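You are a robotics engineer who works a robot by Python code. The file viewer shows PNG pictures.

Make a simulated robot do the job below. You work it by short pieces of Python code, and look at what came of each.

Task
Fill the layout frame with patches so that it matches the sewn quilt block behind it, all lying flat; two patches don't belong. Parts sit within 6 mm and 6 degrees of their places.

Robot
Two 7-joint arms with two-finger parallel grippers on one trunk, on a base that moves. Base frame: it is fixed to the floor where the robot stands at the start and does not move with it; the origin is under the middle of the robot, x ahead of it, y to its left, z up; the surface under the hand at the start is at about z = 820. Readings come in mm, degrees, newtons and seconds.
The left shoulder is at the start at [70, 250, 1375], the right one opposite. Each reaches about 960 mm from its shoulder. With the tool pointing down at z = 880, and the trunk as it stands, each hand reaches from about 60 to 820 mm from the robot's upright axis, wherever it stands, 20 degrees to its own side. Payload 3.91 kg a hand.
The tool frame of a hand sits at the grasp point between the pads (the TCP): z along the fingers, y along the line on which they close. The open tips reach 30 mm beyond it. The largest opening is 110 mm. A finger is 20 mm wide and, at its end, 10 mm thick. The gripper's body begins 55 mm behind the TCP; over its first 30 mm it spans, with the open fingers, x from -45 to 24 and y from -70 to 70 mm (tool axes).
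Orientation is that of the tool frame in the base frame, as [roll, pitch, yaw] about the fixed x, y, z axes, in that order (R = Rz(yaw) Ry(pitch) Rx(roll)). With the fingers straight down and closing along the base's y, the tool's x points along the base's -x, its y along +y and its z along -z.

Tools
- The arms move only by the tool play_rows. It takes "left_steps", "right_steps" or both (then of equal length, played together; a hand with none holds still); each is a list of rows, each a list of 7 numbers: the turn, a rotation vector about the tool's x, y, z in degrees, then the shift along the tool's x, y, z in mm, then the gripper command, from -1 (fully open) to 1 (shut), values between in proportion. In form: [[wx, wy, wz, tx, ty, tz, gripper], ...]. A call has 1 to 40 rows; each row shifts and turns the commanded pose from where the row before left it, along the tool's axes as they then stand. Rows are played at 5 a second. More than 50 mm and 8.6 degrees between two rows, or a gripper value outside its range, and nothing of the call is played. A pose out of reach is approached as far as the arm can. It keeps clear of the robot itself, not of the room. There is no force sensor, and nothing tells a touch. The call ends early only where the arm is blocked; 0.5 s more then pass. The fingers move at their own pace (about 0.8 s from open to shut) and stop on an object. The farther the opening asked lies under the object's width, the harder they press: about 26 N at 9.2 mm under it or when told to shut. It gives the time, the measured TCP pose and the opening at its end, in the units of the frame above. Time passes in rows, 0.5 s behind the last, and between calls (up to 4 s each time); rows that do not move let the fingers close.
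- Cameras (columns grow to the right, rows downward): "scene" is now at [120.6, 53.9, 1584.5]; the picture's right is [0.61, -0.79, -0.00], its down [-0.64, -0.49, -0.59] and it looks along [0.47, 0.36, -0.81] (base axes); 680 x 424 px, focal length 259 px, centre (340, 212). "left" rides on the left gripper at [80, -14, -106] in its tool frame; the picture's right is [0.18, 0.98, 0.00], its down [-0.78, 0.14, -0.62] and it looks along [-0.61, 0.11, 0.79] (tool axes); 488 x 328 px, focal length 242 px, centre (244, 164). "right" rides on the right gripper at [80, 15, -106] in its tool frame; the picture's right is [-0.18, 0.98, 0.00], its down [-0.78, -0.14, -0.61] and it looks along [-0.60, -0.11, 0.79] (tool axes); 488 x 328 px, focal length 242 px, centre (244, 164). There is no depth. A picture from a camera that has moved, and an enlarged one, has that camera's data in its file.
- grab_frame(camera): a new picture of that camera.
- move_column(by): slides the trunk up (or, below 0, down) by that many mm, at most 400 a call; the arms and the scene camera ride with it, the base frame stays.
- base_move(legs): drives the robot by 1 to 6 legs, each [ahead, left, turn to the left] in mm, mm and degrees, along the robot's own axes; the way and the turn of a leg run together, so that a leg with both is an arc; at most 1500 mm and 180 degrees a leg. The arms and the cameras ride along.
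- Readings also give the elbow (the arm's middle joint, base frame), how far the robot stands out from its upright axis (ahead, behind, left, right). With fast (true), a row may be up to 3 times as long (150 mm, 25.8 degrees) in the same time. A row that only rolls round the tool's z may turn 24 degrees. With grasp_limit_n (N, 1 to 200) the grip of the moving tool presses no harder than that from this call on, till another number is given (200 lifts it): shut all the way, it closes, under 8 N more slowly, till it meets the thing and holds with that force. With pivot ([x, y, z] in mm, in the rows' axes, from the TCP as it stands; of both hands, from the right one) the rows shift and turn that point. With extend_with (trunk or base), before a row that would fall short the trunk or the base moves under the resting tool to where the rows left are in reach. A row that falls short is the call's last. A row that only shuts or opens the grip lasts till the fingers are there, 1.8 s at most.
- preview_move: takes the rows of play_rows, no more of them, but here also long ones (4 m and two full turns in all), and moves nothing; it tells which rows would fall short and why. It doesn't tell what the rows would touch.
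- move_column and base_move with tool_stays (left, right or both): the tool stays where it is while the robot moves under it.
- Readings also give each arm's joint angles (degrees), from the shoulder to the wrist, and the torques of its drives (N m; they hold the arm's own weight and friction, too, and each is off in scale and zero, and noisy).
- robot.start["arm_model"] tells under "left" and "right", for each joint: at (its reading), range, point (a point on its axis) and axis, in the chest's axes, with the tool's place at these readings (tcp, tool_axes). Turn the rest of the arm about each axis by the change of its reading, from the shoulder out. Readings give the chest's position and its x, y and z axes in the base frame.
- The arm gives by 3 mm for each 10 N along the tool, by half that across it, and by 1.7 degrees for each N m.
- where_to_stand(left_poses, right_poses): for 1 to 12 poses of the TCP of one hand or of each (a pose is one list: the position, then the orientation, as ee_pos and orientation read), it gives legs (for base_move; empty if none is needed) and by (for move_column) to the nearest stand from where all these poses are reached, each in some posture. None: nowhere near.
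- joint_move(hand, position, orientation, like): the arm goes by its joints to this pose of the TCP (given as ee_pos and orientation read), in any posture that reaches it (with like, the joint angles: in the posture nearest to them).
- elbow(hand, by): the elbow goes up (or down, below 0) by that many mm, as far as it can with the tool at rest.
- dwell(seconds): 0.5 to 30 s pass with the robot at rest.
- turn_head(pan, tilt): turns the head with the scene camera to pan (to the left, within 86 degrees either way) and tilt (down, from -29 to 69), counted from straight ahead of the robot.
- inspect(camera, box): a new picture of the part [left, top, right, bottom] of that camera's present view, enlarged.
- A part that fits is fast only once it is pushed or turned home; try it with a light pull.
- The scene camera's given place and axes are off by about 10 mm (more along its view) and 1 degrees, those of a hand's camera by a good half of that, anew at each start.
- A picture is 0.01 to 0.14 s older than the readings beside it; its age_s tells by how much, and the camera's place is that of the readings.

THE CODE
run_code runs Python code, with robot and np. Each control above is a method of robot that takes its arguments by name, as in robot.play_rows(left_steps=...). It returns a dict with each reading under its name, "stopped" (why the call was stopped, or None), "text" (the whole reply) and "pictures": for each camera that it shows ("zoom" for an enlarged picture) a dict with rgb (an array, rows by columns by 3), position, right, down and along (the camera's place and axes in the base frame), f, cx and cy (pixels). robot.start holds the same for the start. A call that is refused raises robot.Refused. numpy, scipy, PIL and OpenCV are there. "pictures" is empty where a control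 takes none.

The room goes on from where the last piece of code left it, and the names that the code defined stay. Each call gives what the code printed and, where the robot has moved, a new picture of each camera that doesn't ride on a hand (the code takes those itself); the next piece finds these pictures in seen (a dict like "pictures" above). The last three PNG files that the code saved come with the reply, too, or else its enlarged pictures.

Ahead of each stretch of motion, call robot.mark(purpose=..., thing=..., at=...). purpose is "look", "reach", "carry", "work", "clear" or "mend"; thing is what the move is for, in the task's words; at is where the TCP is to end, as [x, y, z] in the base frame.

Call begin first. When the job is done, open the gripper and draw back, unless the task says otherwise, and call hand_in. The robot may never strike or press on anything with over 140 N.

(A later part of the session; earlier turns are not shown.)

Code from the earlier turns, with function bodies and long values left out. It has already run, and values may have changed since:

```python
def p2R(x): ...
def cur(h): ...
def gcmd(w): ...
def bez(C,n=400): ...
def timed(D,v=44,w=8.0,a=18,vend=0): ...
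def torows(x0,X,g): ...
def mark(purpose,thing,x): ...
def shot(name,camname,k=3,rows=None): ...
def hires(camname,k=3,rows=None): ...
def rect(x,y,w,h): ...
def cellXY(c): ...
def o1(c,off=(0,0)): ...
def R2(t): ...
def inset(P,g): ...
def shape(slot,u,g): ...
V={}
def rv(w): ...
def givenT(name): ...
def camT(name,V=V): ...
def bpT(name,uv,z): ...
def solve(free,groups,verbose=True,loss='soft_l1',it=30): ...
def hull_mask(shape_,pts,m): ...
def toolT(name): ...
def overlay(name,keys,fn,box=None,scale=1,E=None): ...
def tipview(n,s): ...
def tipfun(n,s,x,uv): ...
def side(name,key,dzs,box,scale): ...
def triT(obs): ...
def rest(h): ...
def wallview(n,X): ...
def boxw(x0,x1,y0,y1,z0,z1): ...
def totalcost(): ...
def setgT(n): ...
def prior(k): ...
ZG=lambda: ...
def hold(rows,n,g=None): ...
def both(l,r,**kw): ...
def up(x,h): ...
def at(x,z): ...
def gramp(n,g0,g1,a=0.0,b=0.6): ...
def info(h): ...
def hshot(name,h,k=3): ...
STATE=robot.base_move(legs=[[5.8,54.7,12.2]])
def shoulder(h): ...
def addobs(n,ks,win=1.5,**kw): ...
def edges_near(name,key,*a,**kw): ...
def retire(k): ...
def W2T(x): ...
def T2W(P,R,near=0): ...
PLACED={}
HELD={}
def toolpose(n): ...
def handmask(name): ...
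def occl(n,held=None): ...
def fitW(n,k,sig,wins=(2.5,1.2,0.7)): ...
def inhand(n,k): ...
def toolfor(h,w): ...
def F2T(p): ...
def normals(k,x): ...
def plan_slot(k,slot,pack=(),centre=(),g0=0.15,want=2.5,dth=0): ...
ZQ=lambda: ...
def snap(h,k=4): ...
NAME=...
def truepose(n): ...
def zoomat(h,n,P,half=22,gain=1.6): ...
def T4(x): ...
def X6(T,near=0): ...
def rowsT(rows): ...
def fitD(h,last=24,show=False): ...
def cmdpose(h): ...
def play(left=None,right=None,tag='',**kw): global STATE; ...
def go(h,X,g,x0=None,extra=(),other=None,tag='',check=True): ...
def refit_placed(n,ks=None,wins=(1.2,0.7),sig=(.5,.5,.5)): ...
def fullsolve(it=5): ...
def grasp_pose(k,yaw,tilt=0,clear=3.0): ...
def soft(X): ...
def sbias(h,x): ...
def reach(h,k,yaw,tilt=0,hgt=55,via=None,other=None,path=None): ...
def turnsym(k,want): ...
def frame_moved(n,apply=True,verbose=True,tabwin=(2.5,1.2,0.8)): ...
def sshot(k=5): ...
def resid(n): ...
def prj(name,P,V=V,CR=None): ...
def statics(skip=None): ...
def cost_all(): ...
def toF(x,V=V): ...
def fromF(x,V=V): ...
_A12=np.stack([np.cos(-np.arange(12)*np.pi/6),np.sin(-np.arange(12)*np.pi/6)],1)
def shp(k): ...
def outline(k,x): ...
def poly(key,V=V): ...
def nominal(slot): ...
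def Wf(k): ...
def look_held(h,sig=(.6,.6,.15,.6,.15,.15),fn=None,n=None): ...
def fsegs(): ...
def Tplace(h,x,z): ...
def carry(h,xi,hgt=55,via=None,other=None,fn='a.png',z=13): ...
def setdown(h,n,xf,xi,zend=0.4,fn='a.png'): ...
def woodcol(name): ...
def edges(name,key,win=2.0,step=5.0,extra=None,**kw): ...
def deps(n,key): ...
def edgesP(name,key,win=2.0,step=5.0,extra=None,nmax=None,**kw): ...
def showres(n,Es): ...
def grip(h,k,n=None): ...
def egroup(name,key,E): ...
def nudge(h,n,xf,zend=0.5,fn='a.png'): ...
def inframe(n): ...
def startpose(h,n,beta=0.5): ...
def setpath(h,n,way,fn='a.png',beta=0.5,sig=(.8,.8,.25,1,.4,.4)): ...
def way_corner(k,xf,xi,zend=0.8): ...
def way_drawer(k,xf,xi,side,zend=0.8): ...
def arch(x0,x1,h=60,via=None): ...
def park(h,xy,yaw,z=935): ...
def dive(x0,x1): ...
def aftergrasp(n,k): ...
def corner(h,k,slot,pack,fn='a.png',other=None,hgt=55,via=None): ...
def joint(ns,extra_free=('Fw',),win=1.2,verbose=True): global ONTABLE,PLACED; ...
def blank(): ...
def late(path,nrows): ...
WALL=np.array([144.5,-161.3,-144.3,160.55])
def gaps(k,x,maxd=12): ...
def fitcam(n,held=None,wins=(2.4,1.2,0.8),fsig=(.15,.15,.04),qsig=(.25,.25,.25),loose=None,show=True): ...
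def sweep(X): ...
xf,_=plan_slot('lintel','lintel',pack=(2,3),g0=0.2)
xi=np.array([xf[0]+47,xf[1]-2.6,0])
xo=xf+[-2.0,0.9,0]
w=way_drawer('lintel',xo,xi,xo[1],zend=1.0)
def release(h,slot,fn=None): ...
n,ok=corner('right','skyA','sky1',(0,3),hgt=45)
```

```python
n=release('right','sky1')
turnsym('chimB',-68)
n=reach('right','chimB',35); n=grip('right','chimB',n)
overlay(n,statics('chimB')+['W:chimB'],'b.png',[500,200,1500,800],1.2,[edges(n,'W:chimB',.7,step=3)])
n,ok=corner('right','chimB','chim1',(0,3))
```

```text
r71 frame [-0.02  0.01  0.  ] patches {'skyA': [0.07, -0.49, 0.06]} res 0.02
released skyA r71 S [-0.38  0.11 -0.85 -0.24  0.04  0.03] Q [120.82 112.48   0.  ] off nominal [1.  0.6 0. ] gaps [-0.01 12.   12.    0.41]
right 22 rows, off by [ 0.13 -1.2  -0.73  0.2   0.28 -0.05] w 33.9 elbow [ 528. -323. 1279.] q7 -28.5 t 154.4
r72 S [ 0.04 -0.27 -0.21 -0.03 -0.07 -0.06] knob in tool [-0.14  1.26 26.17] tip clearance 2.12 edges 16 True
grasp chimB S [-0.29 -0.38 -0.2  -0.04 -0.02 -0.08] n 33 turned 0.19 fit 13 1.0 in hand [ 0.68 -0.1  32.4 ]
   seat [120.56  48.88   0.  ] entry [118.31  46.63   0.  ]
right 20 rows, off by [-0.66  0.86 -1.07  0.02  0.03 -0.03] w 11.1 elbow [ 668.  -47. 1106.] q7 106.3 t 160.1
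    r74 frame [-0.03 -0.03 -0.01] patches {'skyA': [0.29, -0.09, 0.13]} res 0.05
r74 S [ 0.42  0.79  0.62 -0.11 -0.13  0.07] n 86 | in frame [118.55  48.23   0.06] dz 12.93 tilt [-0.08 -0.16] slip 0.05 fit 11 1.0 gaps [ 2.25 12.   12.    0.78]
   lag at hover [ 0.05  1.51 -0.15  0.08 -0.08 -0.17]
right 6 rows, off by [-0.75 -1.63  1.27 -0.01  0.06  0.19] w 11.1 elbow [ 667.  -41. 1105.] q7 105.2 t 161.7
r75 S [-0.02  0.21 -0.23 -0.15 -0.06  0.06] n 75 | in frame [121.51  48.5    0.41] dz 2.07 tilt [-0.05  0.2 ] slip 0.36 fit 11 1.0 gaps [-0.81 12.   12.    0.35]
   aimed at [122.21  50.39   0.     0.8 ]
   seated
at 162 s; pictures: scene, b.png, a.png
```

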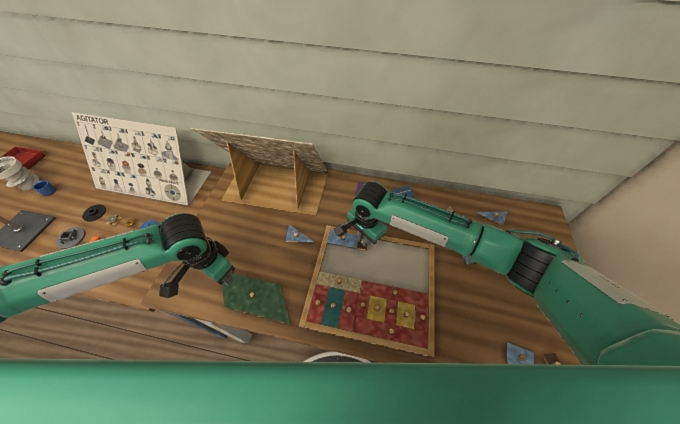

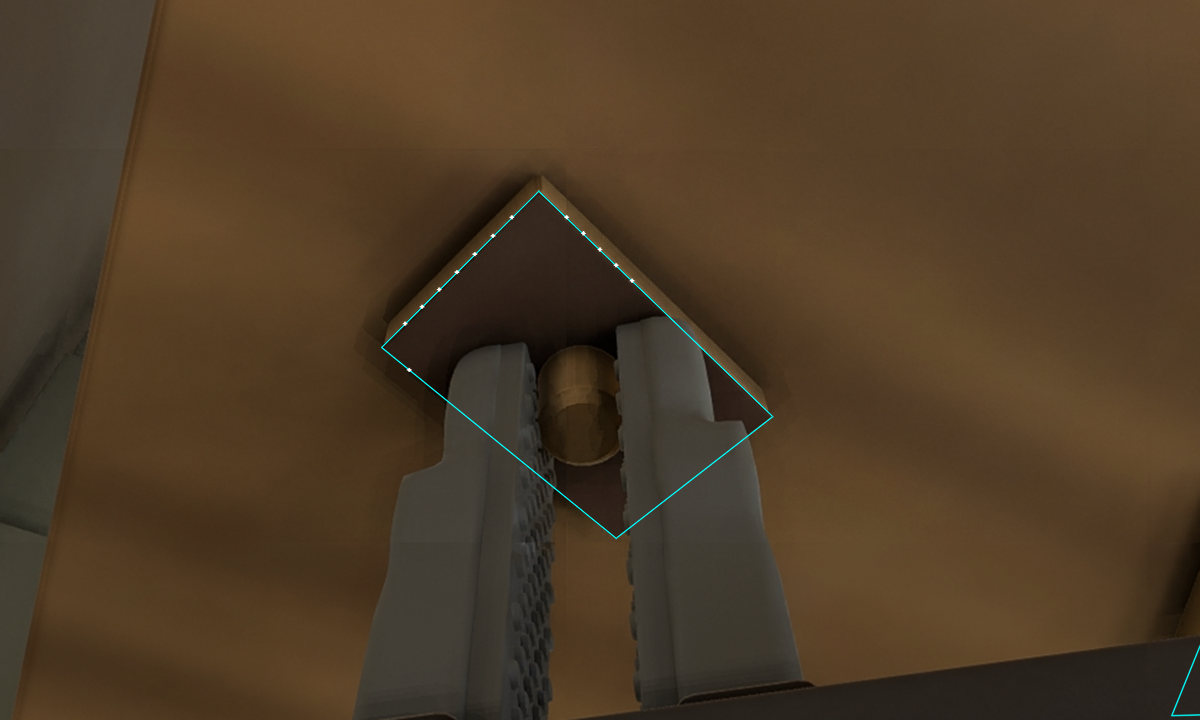

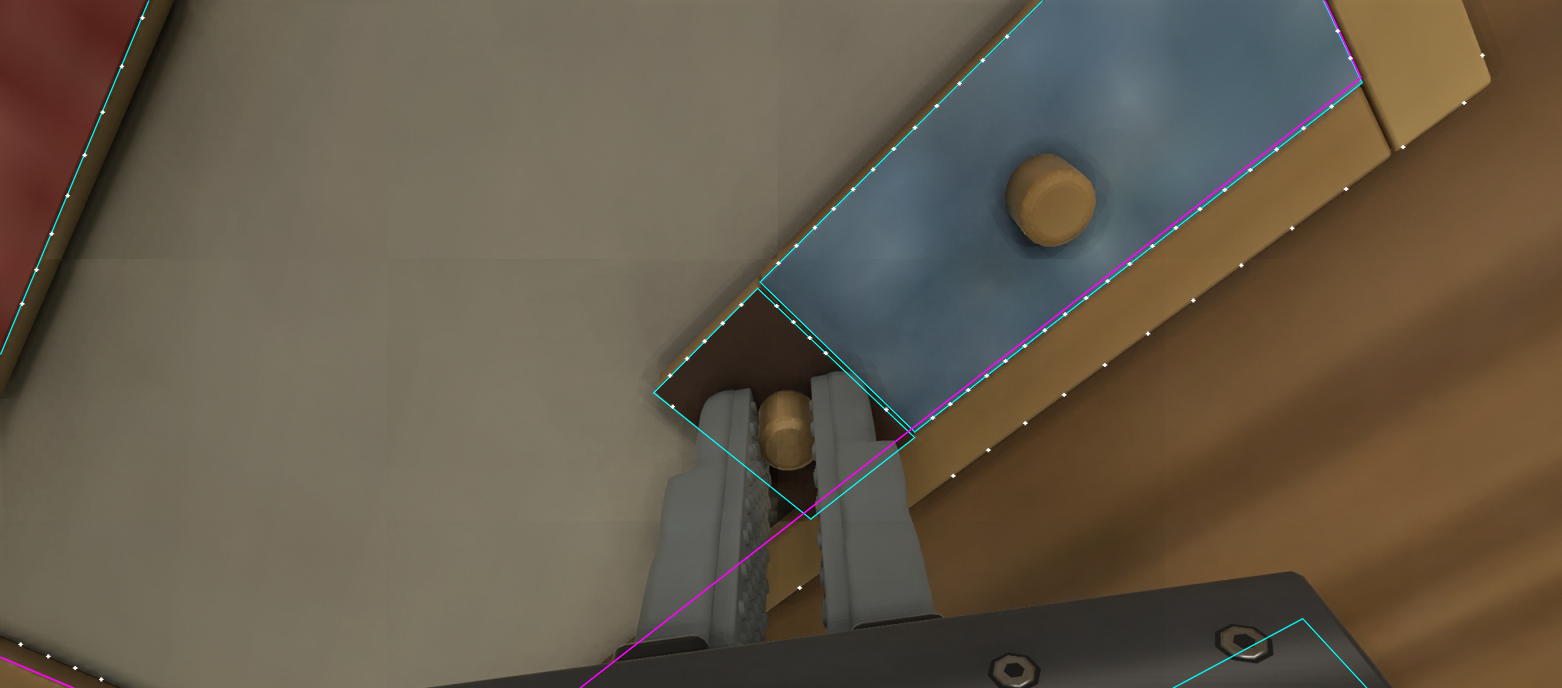

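```python
WALL[0]=145.2
n=release('right','chim1')
turnsym('skyB',-24)
n=reach('right','skyB',-10); n=grip('right','skyB',n)
n,ok=corner('right','skyB','sky2',(0,3),fn='b.png',hgt=50)
assert ok
n=release('right','sky2')
turnsym('chimA',-19)
n=reach('right','chimA',-5); n=grip('right','chimA',n)
n,ok=corner('right','chimA','chim2',(0,3))
```

```text
r76 frame [-0.04  0.   -0.  ] patches {'chimB': [-0.09, 0.25, -0.46]} res 0.04
released chimB r76 S [ 1.21 -0.16  0.33 -0.13 -0.07  0.07] Q [121.42  48.75  -0.04] off nominal [ 1.6  0.8 -0. ] gaps [ 0.08 12.   12.    0.11]
right 15 rows, off by [0.81 0.31 0.47 0.   0.02 0.1 ] w 33.6 elbow [ 582. -269. 1212.] q7 53.0 t 166.7
r77 S [-0.74 -1.69  0.67 -0.09  0.01 -0.02] knob in tool [ 0.38  1.33 28.3 ] tip clearance 4.28 edges 36 True
grasp skyB S [-0.93 -0.45  0.74 -0.09  0.    0.01] n 53 turned -0.04 fit 56 1.0 in hand [ 0.99 -0.04 31.97]
   seat [121.26 -14.87   0.  ] entry [119.01 -17.12   0.  ]
right 13 rows, off by [ 1.07  0.52  1.69 -0.16 -0.06 -0.18] w 10.8 elbow [ 656. -106. 1120.] q7 103.3 t 170.9
r79 S [ 0.26 -0.19 -0.71 -0.14 -0.13  0.08] n 126 | in frame [120.87 -16.97  -0.06] dz 14.2 tilt [-0.18 -0.29] slip 0.06 fit 40 1.0 gaps [ 0.59 12.   12.    2.53]
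   lag at hover [ 1.45  0.23  1.29 -0.08 -0.19 -0.3 ]
right 6 rows, off by [-1.88 -1.79  1.65 -0.04  0.17  0.18] w 10.8 elbow [ 653.  -98. 1112.] q7 102.2 t 172.5
r80 S [ 0.17  0.85 -1.78 -0.25 -0.15  0.1 ] n 108 | in frame [121.56 -14.43   0.07] dz 1.01 tilt [-0.13  0.18] slip 0.16 fit 40 1.0 gaps [-0.11 12.   12.    0.12]
   aimed at [122.91 -13.05   0.     0.8 ]
   seated
released skyB r81 S [ 0.94  0.11 -0.07 -0.08  0.04 -0.02] Q [121.51 -14.41   0.06] off nominal [1.7 1.6 0.1] gaps [-0.05 12.   12.    0.06]
right 18 rows, off by [-1.   -0.35  1.4   0.   -0.01 -0.1 ] w 34.3 elbow [ 465. -353. 1383.] q7 63.3 t 177.6
r82 S [ 0.47 -1.21 -0.04 -0.13 -0.05 -0.04] knob in tool [-0.09  1.58 28.57] tip clearance 4.55 edges 16 True
grasp chimA S [-0.21 -1.05  0.33 -0.04 -0.03 -0.07] n 40 turned -0.09 fit 12 1.0 in hand [ 0.08 -0.03 32.79]
   seat [121.26 -78.04   0.  ] entry [119.01 -80.29   0.  ]
right 17 rows, off by [ 0.72  3.44  0.75 -0.01  0.4   0.08] w 11.1 elbow [ 640. -154. 1136.] q7 90.7 t 182.9
r84 S [-0.12 -1.06 -0.39 -0.32 -0.13  0.03] n 144 | in frame [119.85 -78.45   0.09] dz 13.9 tilt [ 0.08 -0.05] slip 0.07 fit 9 1.0 gaps [ 1.64 12.   12.    0.87]
   lag at hover [ 0.72  2.04  0.74  0.02  0.06 -0.06]
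right 6 rows, off by [-2.6  -1.49 -0.21 -0.04 -0.01  0.15] w 11.1 elbow [ 637. -149. 1130.] q7 90.0 t 184.2
r85 S [ 1.11 -0.61  0.42  0.13 -0.05 -0.01] n 120 | in frame [121.58 -77.36  -0.01] dz 0.96 tilt [0.11 0.1 ] slip 0.46 fit 9 1.0 gaps [-0.07 12.   12.   -0.29]
   aimed at [122.91 -76.22   0.     0.8 ]
   seated
at 184 s; pictures: scene, b.png, a.png
```

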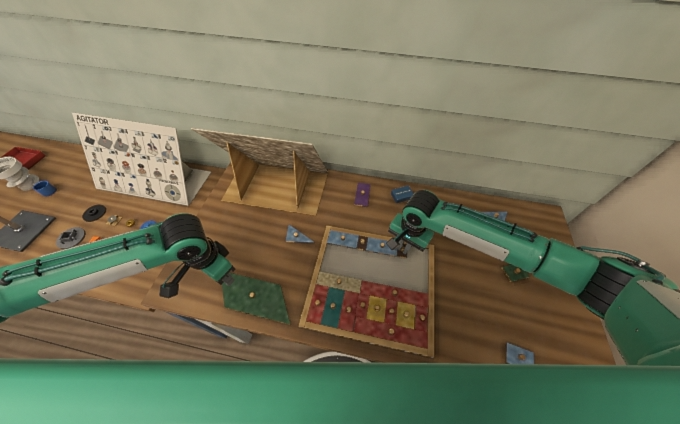

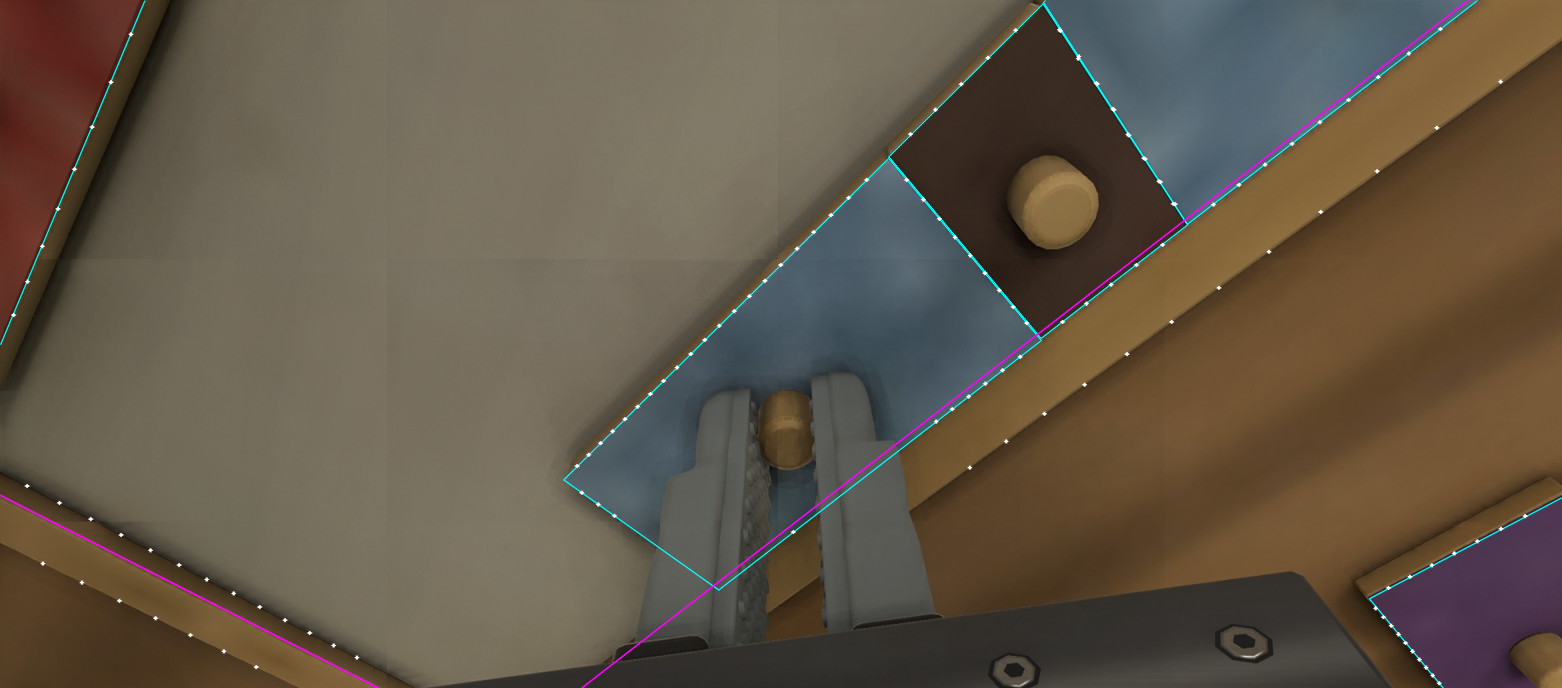

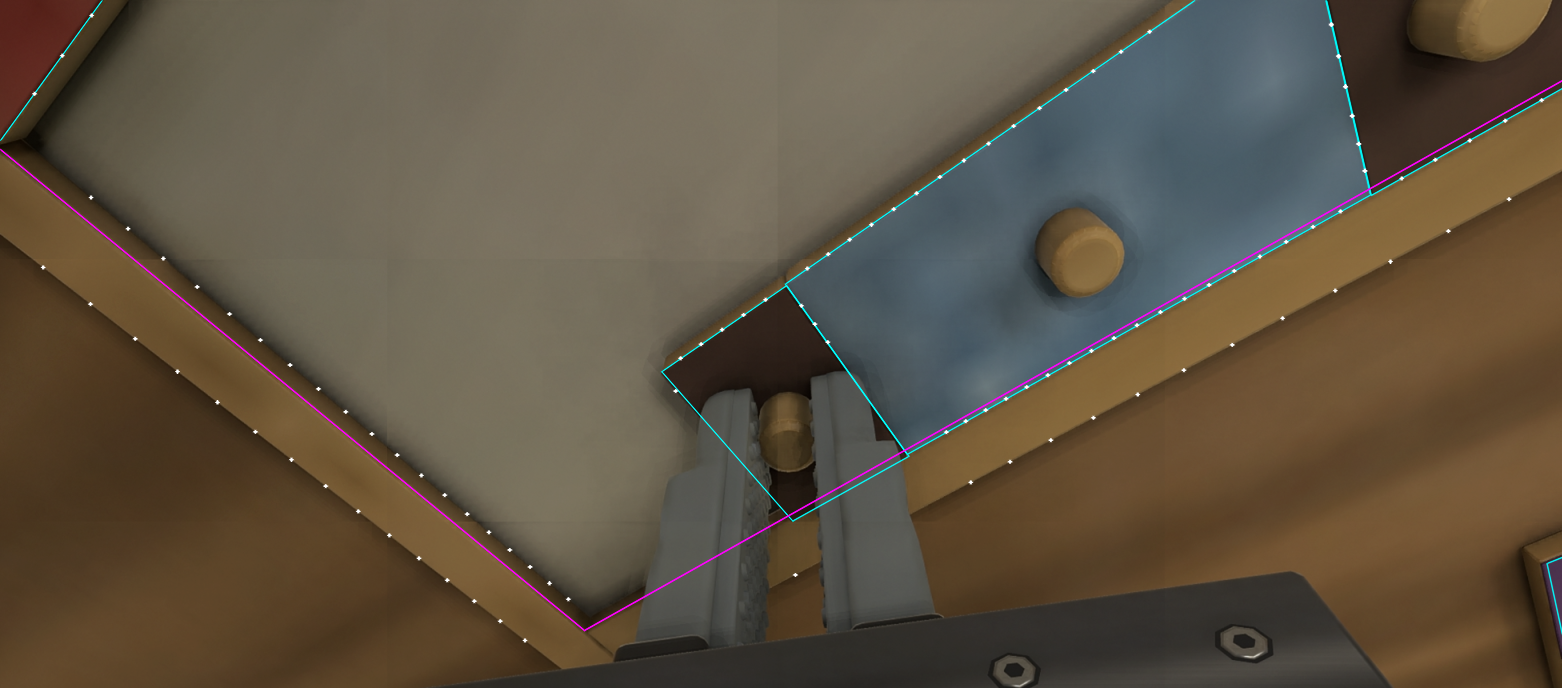

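```python
WALL[0]=145.35
n=release('right','chim2')
turnsym('skyC',9)
n=reach('right','skyC',-12); n=grip('right','skyC',n)
xf,_=plan_slot('skyC','sky3',pack=(0,),centre=[(1,3)],g0=0.25); xi=xf+[-3,0,0]; print(xf,gaps('skyC',xf))
n=carry('right',xi,z=12)
```

```text
r86 frame [-0.01 -0.03  0.01] patches {'chimA': [0.28, -0.08, 0.28]} res 0.06
released chimA r86 S [ 1.52  0.66 -1.29 -0.24 -0.06  0.16] Q [121.86 -77.44   0.26] off nominal [2.  2.5 0.3] gaps [-0.27 12.   12.   -0.02]
right 15 rows, off by [ 2.07 -0.57  1.31  0.    0.17 -0.14] w 34.4 elbow [ 479. -352. 1342.] q7 82.1 t 188.9
r87 S [-1.29 -0.16 -0.27  0.    0.11 -0.05] knob in tool [ 0.66  0.06 27.98] tip clearance 3.98 edges 23 True
grasp skyC S [ 0.    0.01 -0.24  0.    0.01  0.  ] n 0 turned -0.09 fit 39 1.0 in hand [ 0.14 -0.03 32.04]
[ 121.41212272 -127.27437894    0.        ] [ 0.25        2.34841587 12.          2.34841587]
right 14 rows, off by [ 1.61  0.59 -0.21 -0.36 -0.21 -0.2 ] w 10.9 elbow [ 629. -190. 1156.] q7 67.5 t 193.5
    r89 frame [-0.04  0.02  0.  ] patches {'skyB': [-0.01, 0.26, -0.06]} res 0.06
r89 S [ 0.14  0.77 -0.57  0.06  0.    0.18] n 111 | in frame [ 120.2  -125.38   -0.14] dz 11.35 tilt [-0.14 -0.2 ] slip 0.04 fit 28 1.0 gaps [ 1.39  4.18 12.    0.49]
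at 193 s; pictures: scene, a.png
```

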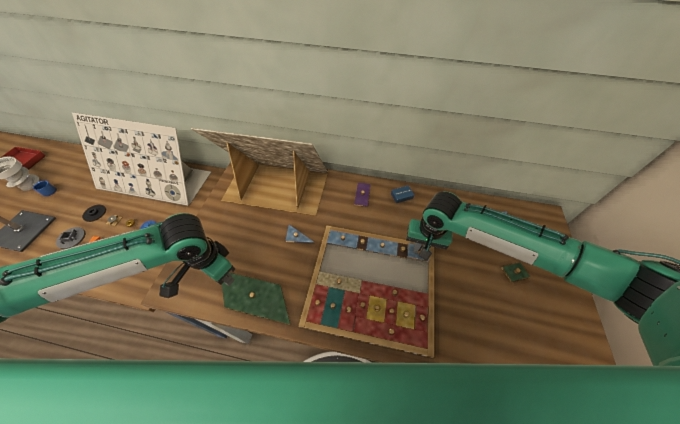

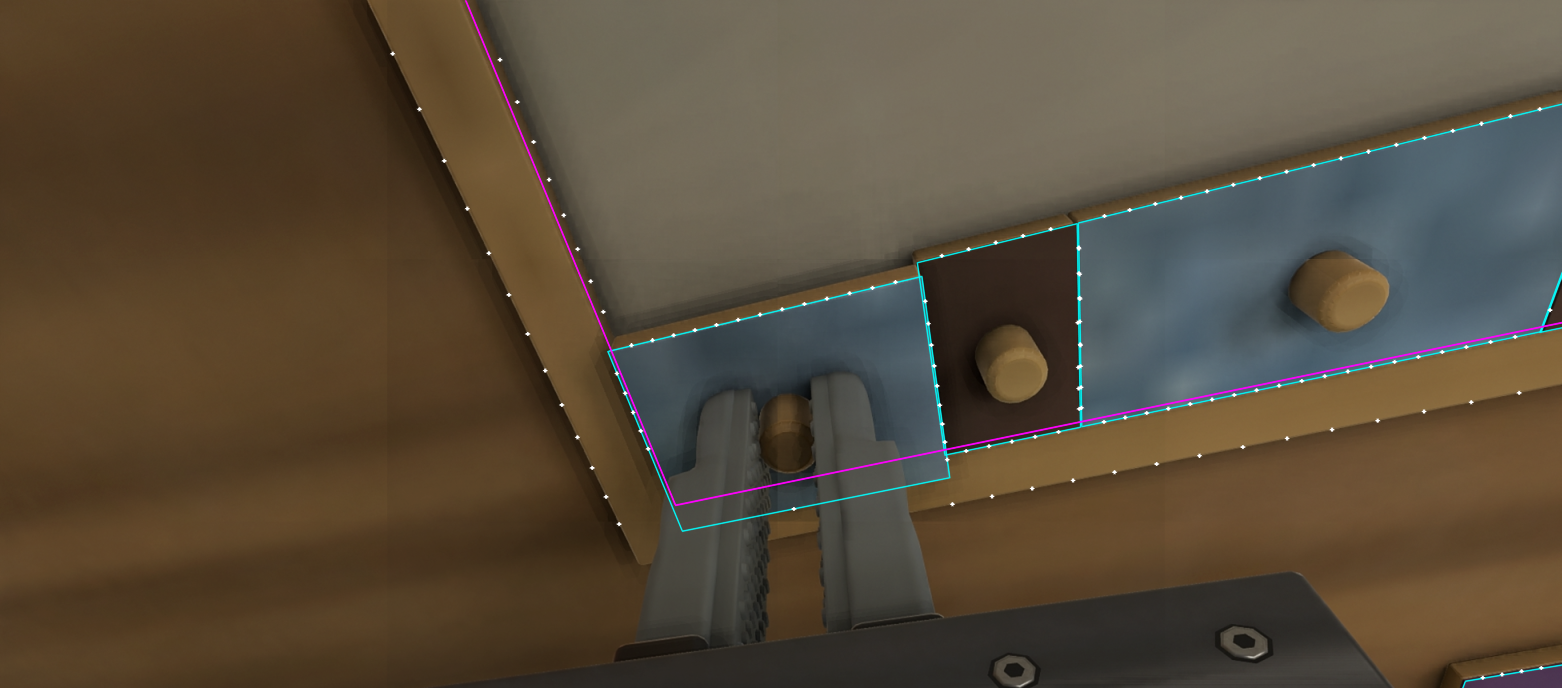

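```python
xf,_=plan_slot('skyC','sky3',pack=(0,),centre=[(1,3)],g0=0.25); xf[1]-=0.35; xi=xf+[-2.6,0,0]; xo=xf+[1.6,0,0]
w=way_corner('skyC',xo,xi); w=[(*xi,10.2)]+[(*xi,8.8)]+w[1:]; print(np.round(w,1))
n=setpath('right',n,w)
```

```text
[[ 118.8 -127.6    0.    10.2]
 [ 118.8 -127.6    0.     8.8]
 [ 118.8 -127.6    0.     7. ]
 [ 119.  -127.6    0.     4. ]
 [ 120.5 -127.6    0.     2.2]
 [ 122.4 -127.6    0.     1.5]
 [ 123.  -127.6    0.     0.8]]
   lag at hover [ 1.59  1.8  -0.63 -0.17 -0.13 -0.2 ]
right 7 rows, off by [-1.08  0.58  1.05  0.07 -0.18  0.3 ] w 10.9 elbow [ 626. -187. 1153.] q7 66.1 t 195.0
r90 S [-0.42 -0.39 -0.02  0.06 -0.09 -0.02] n 111 | in frame [ 121.48 -127.4     0.07] dz 1.94 tilt [-0.1   0.21] slip 0.03 fit 28 1.0 gaps [ 0.15  2.19 12.    2.62]
   aimed at [ 123.01 -127.58    0.      0.8 ]
at 195 s; pictures: scene, a.png
```

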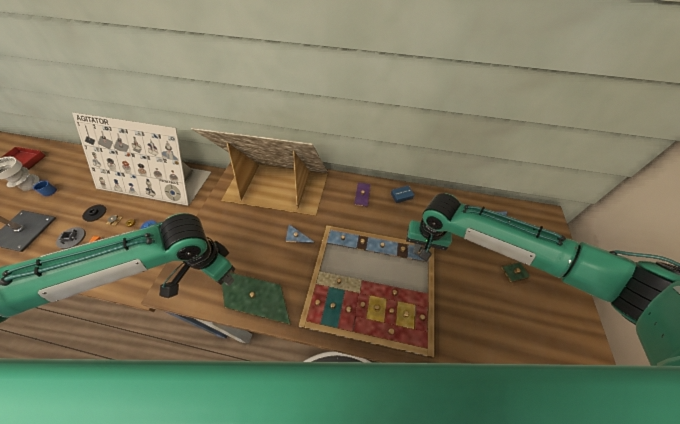

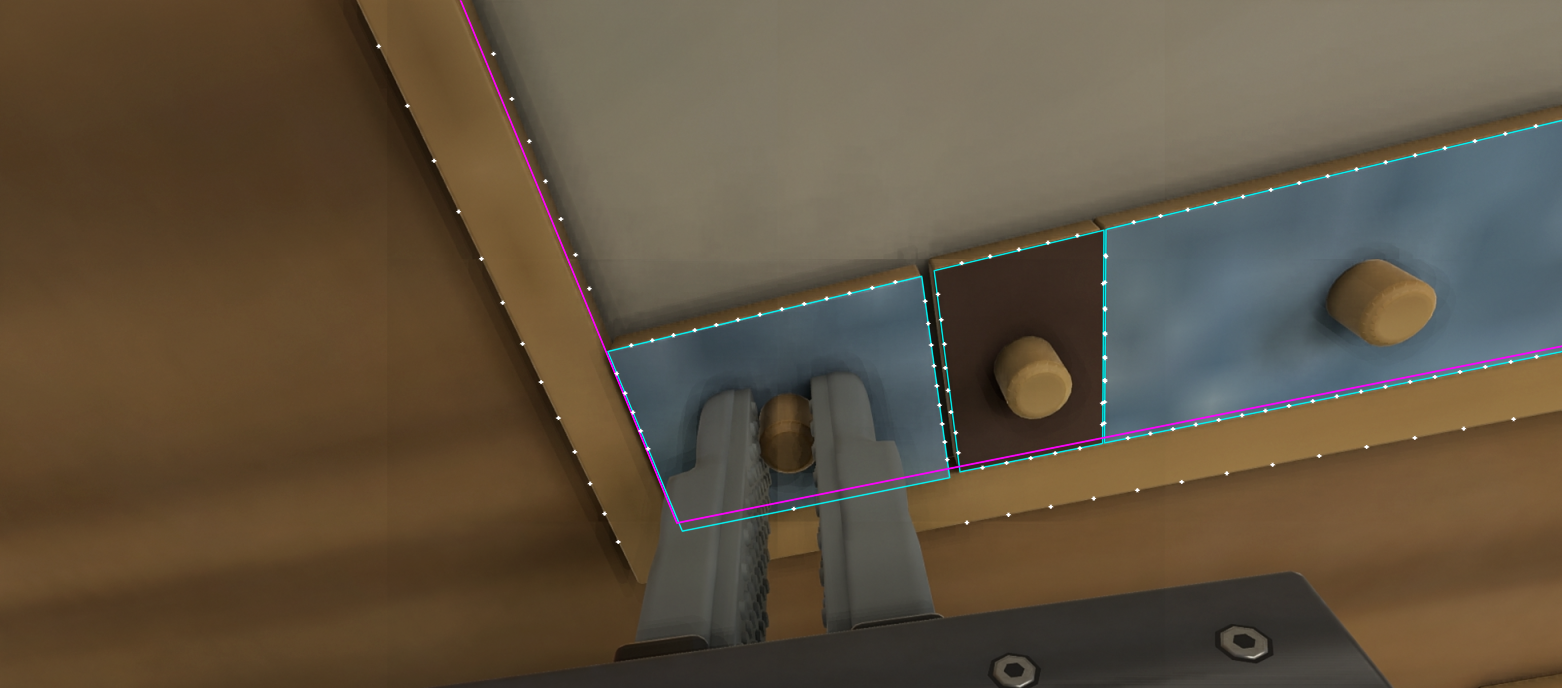

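```python
n=release('right','sky3')
print(sweep(arch(cmdpose('right'),grasp_pose('triR',-25),55)))
n=reach('right','triR',-25); n=grip('right','triR',n)
def xrange_(k,x):
    """play of patch k towards the near and the far row at pose x"""
    O=outline(k,x); near=[];far=[]
    for j,sl in PLACED.items():
        Oj=outline(j,V['Q:'+j]); 
        if sl in('top','lintel'): a,b=Oj[0],Oj[1]; lst=near; sg=1
        elif sl[:3] in('sky','chi'): a,b=Oj[3],Oj[2]; lst=far; sg=-1
        else: continue
        D=np.vstack([np.linspace(O[i],O[(i+1)%len(O)],60) for i in range(len(O))]); D=D[(D[:,1]<a[1]+.5)&(D[:,1]>b[1]-.5)]
        if len(D): lst.append((sg*(D[:,0]-np.interp(D[:,1],[b[1],a[1]],[b[0],a[0]]))).min())
    return round(min(near),2),round(min(far),2)
xf,_=plan_slot('triR','triR',pack=(0,1),g0=0.25); a,b=xrange_('triR',xf); xi=xf+[-(a-b)/2+0.2,3,0]; print(xf,a,b,xi,nominal('triR'))
n=carry('right',xi,z=12); print(xrange_('triR',Wf('triR')))
```

```text
r91 frame [-0.05  0.04  0.  ] patches {'skyC': [0.02, 1.39, -0.1]} res 0.05
released skyC r91 S [ 0.96 -0.58 -1.12 -0.04  0.05  0.06] Q [ 121.5  -126.01   -0.03] off nominal [ 1.7  1.8 -0. ] gaps [ 0.15  3.6  12.    1.23]
max X 1070, max Y beyond X=860: 157
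right 14 rows, off by [-1.88  1.23 -0.39  0.2   0.    0.  ] w 33.8 elbow [ 659. -177. 1187.] q7 37.0 t 199.4
r92 S [ 1.27 -0.03  0.37  0.04 -0.05 -0.06] knob in tool [-1.03 -1.38 26.99] tip clearance 2.99 edges 33 True
grasp triR S [-0.33  0.2   0.89 -0.01 -0.01 -0.  ] n 0 turned 0.37 fit 48 1.0 in hand [-2.44 -0.08 34.73]
[  65.86979947 -140.02523202    0.        ] 3.97 0.25 [  64.20979947 -137.02523202    0.        ] [  63.91462321 -138.48168361    0.        ]
right 20 rows, off by [-1.28  0.49 -0.77  0.13 -0.1   0.02] w 11.6 elbow [ 621. -218. 1180.] q7 -11.7 t 204.3
    r94 frame [-0.15 -0.01 -0.05] patches {'redC': [0.33, 0.31, 0.19], 'redB': [-0.0, 0.46, 0.26], 'skyC': [-0.16, 0.37, 0.23]} res 0.07
r94 S [ 2.3  -0.46 -0.21  0.1  -0.14  0.14] n 216 | in frame [  65.47 -136.57    0.42] dz 11.4 tilt [ 0.   -0.12] slip 0.09 fit 34 1.0 gaps [ 0.47  3.24 12.  ]
(np.float64(3.47), np.float64(0.47))
at 204 s; pictures: scene, a.png
```

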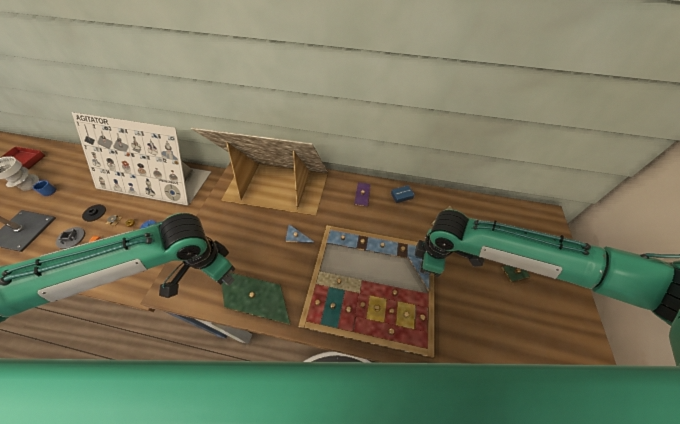

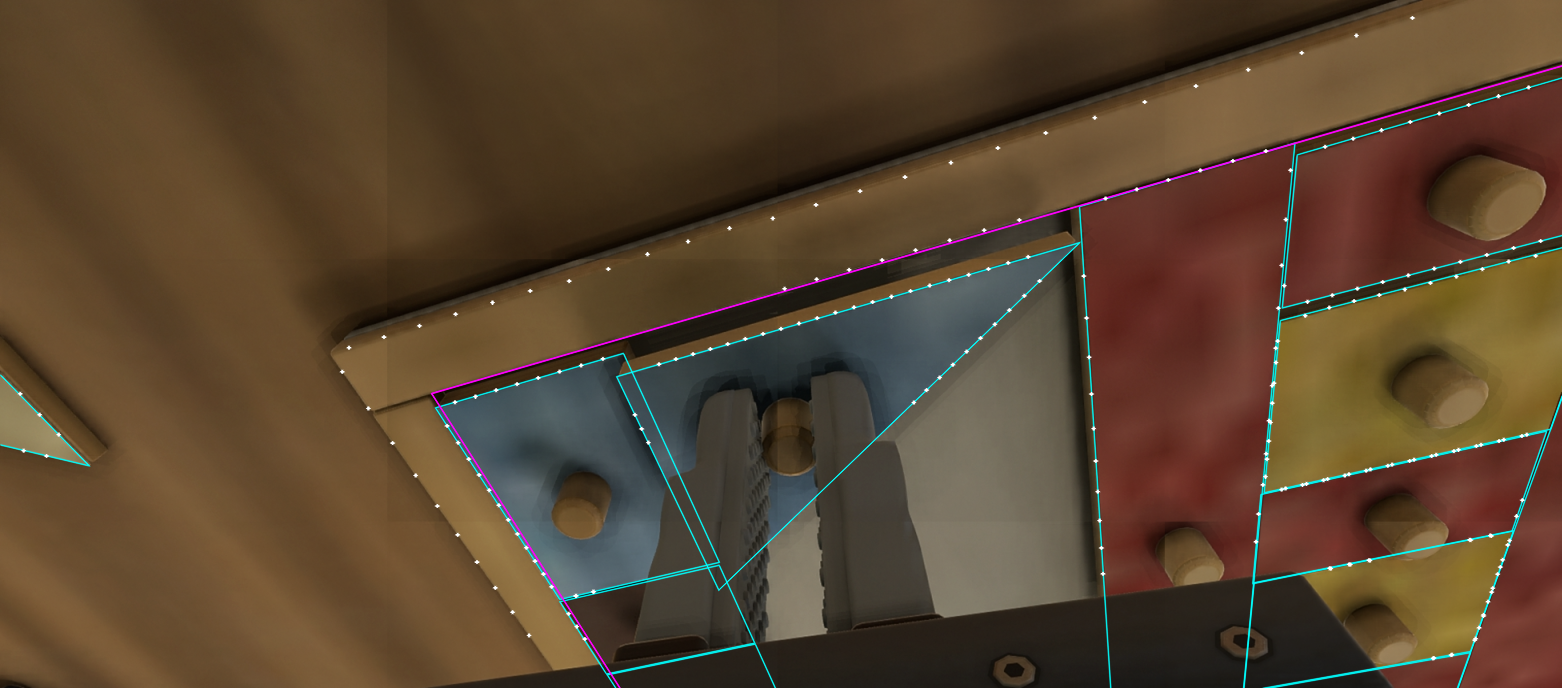

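```python
n=look_held('right',n=n,sig=(1.5,1.5,2,.6,.15,.15)); print(HELD['right'][1], xrange_('triR',Wf('triR')))
E=edges(n,'W:triR',.7,step=3); showres(n,{'W:triR':E})
w=V['W:triR']; kn=np.c_[_A12*6+w[:2],np.full(12,w[2]+11.7)]; kb=np.c_[_A12*6+w[:2],np.full(12,w[2])]
c=prj(n,w[:3]); overlay(n,['W:triR',kn,kb],'a.png',[c[0]-260,c[1]-120,c[0]+160,c[1]+220],3,[E])
```

```text
r94 S [ 2.14 -0.31 -0.27  0.11 -0.16  0.14] n 215 | in frame [  65.42 -136.32    0.43] dz 11.29 tilt [ 0.02 -0.14] slip 0.07 fit 34 1.0 gaps [ 0.46  3.49 12.  ]
[-2.40470475 -0.0971244  34.81214997] (np.float64(3.46), np.float64(0.46))
   W:triR {0: (5, 0.01, 0.02), 1: (28, -0.01, 0.04), 2: (15, -0.0, 0.04)}
at 204 s; pictures: a.png
```

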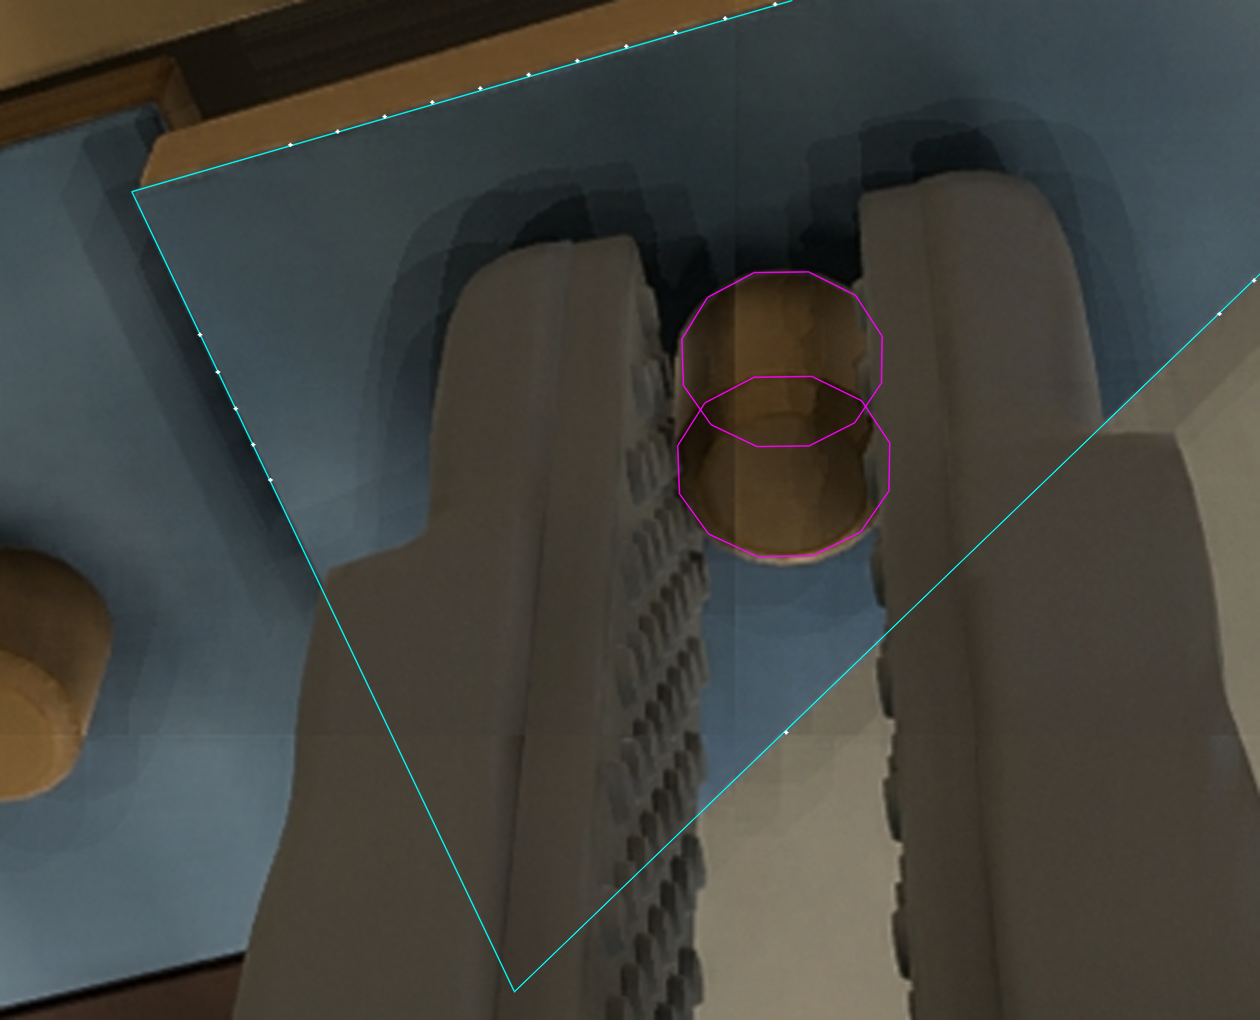

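```python
xf,_=plan_slot('triR','triR',pack=(0,1),g0=0.25); a,b=xrange_('triR',xf); xi=xf+[-(a-b)/2,3,0]; xo=xf+[1.5,-2.0,0]; print(xi,xo)
w=way_corner('triR',xo,xi); w=[(*xi,10.2),(*xi,8.8)]+w[1:]
n=setpath('right',n,w); print(xrange_('triR',Wf('triR')))
```

```text
[  63.14255863 -137.02523202    0.        ] [  67.01255863 -142.02523202    0.        ]
   lag at hover [ 0.76  0.61 -0.57  0.26  0.01 -0.14]
right 7 rows, off by [-1.21  3.59  2.16 -0.32  0.24  0.29] w 11.6 elbow [ 620. -215. 1177.] q7 -12.3 t 206.1
    r95 frame [-0.07  0.03 -0.03] patches {'skyC': [-0.02, -0.27, -0.02]} res 0.03
r95 S [ 0.67 -1.06 -1.89 -0.01 -0.14  0.23] n 184 | in frame [  66.31 -139.22    0.08] dz 1.12 tilt [0.34 0.13] slip 0.2 fit 33 1.0 gaps [-0.51  0.97 12.  ]
   aimed at [  67.01 -142.03    0.      0.8 ]
(np.float64(4.14), np.float64(-0.51))
at 206 s; pictures: scene, a.png
```

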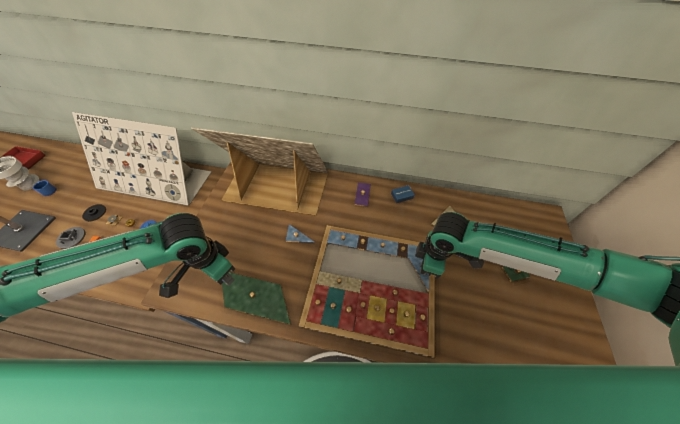

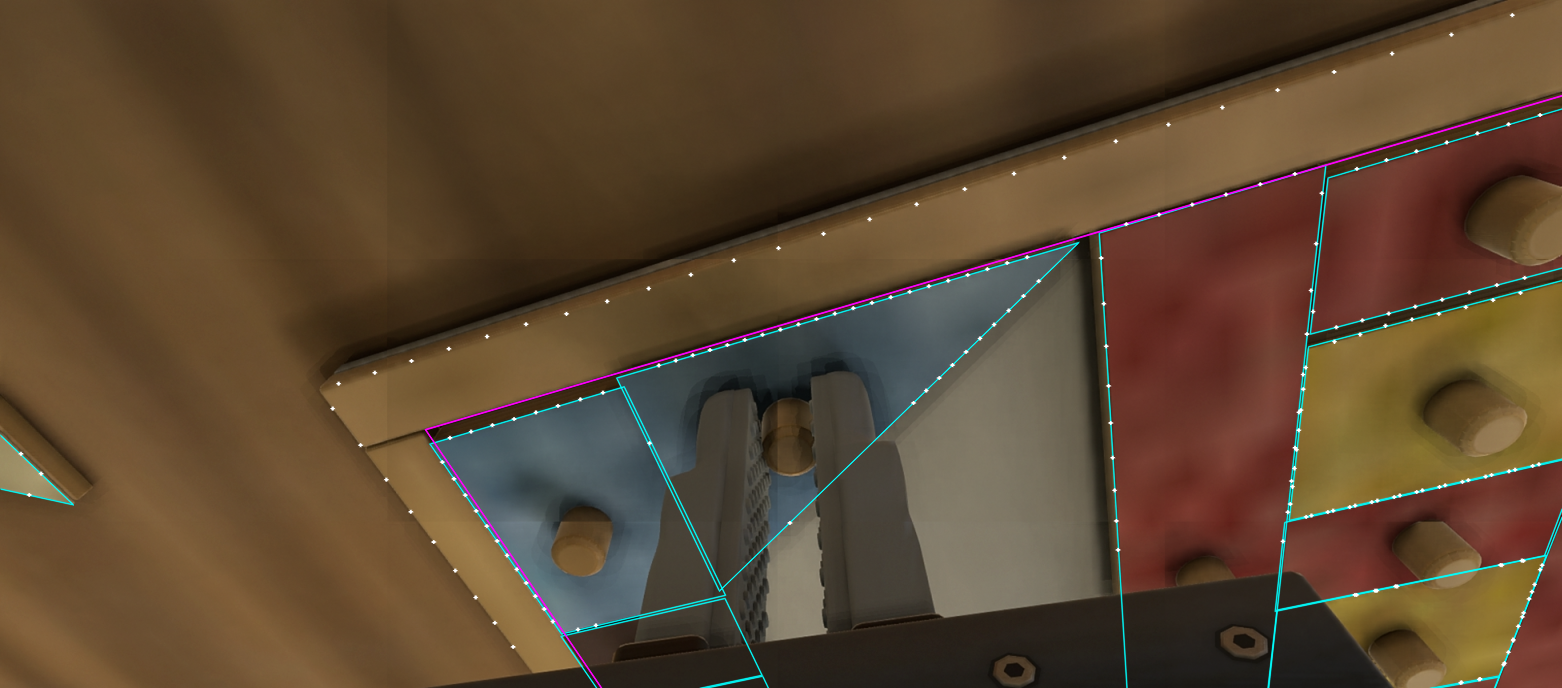

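```python
n=release('right','triR','b.png')
turnsym('roof',0)
n=reach('left','roof',-20,path=dive,other=park('right',(945,5),5)); n=grip('left','roof',n)
xf,_=plan_slot('roof','roof',pack=(0,1),g0=0.25); print(xf,xf-nominal('roof'),xrange_('roof',xf)); xi=xf+[-4,3,0]
def carry_tilt(h,xi,z,tilt,hgt=55,fn='a.png',other=None):
    k=HELD[h][0]; x=fromF(xi); xh=toolfor(h,[x[0],x[1],ZQ()+z,x[2],*tilt]); xh[:3]-=sbias(h,xh)
    X=soft(arch(cmdpose(h),xh,hgt)); mark('carry',NAME[k],xh); go(h,X,1,other=other,tag='hover')
    assert 9<STATE[h+'_grip_width']<13
    return look_held(h,fn=fn,sig=(.6,.6,.3,.6,.3,.3))
n=carry_tilt('left',xi,16.5,(0,5))
```

```text
r96 frame [0.01 0.07 0.04] patches {'stripA': [0.12, 0.79, -0.39], 'skyC': [0.15, 0.71, -0.35]} res 0.12
released triR r96 S [ 1.38 -0.66 -0.36 -0.    0.13 -0.38] Q [  66.31 -139.22    0.08] off nominal [ 2.4 -0.7  0.1] gaps [-0.36  0.97 12.  ]
left 8 rows, off by [-0.8  -1.44  0.08  0.   -0.06  0.13] w 33.1 elbow [ 332.  852. 1144.] q7 32.3 t 210.0
l97 S [ 0.61  0.54 -0.26  0.05 -0.08 -0.03] knob in tool [ 0.13  0.85 26.64] tip clearance 2.63 edges 67 True
grasp roof S [ 0.18  0.04 -0.27  0.02 -0.09  0.  ] n 0 turned 0.02 fit 115 1.0 in hand [ 0.03  0.24 32.23]
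[ 49.77267712 -33.35245171   0.        ] [ 1.83670971 -1.3951401   0.        ] (np.float64(3.35), np.float64(0.25))
left 15 rows, off by [-0.85  0.24  2.13 -0.01  0.07 -0.16] w 11.2 elbow [ 549.  545. 1078.] q7 42.5 t 214.4
    l99 frame [-0.02 -0.02  0.01] patches {'skyA': [0.23, 0.54, -0.07], 'chimB': [-0.0, 0.29, -0.05]} res 0.14
l99 S [ 0.89  0.83 -2.35 -0.2  -0.11 -0.14] n 82 | in frame [ 46.3  -29.23  -0.21] dz 17.0 tilt [-0.12  4.71] slip 0.05 fit 49 1.0 gaps [ 3.47  5.59 -0.49 12.  ]
at 214 s; pictures: scene, b.png, a.png
```

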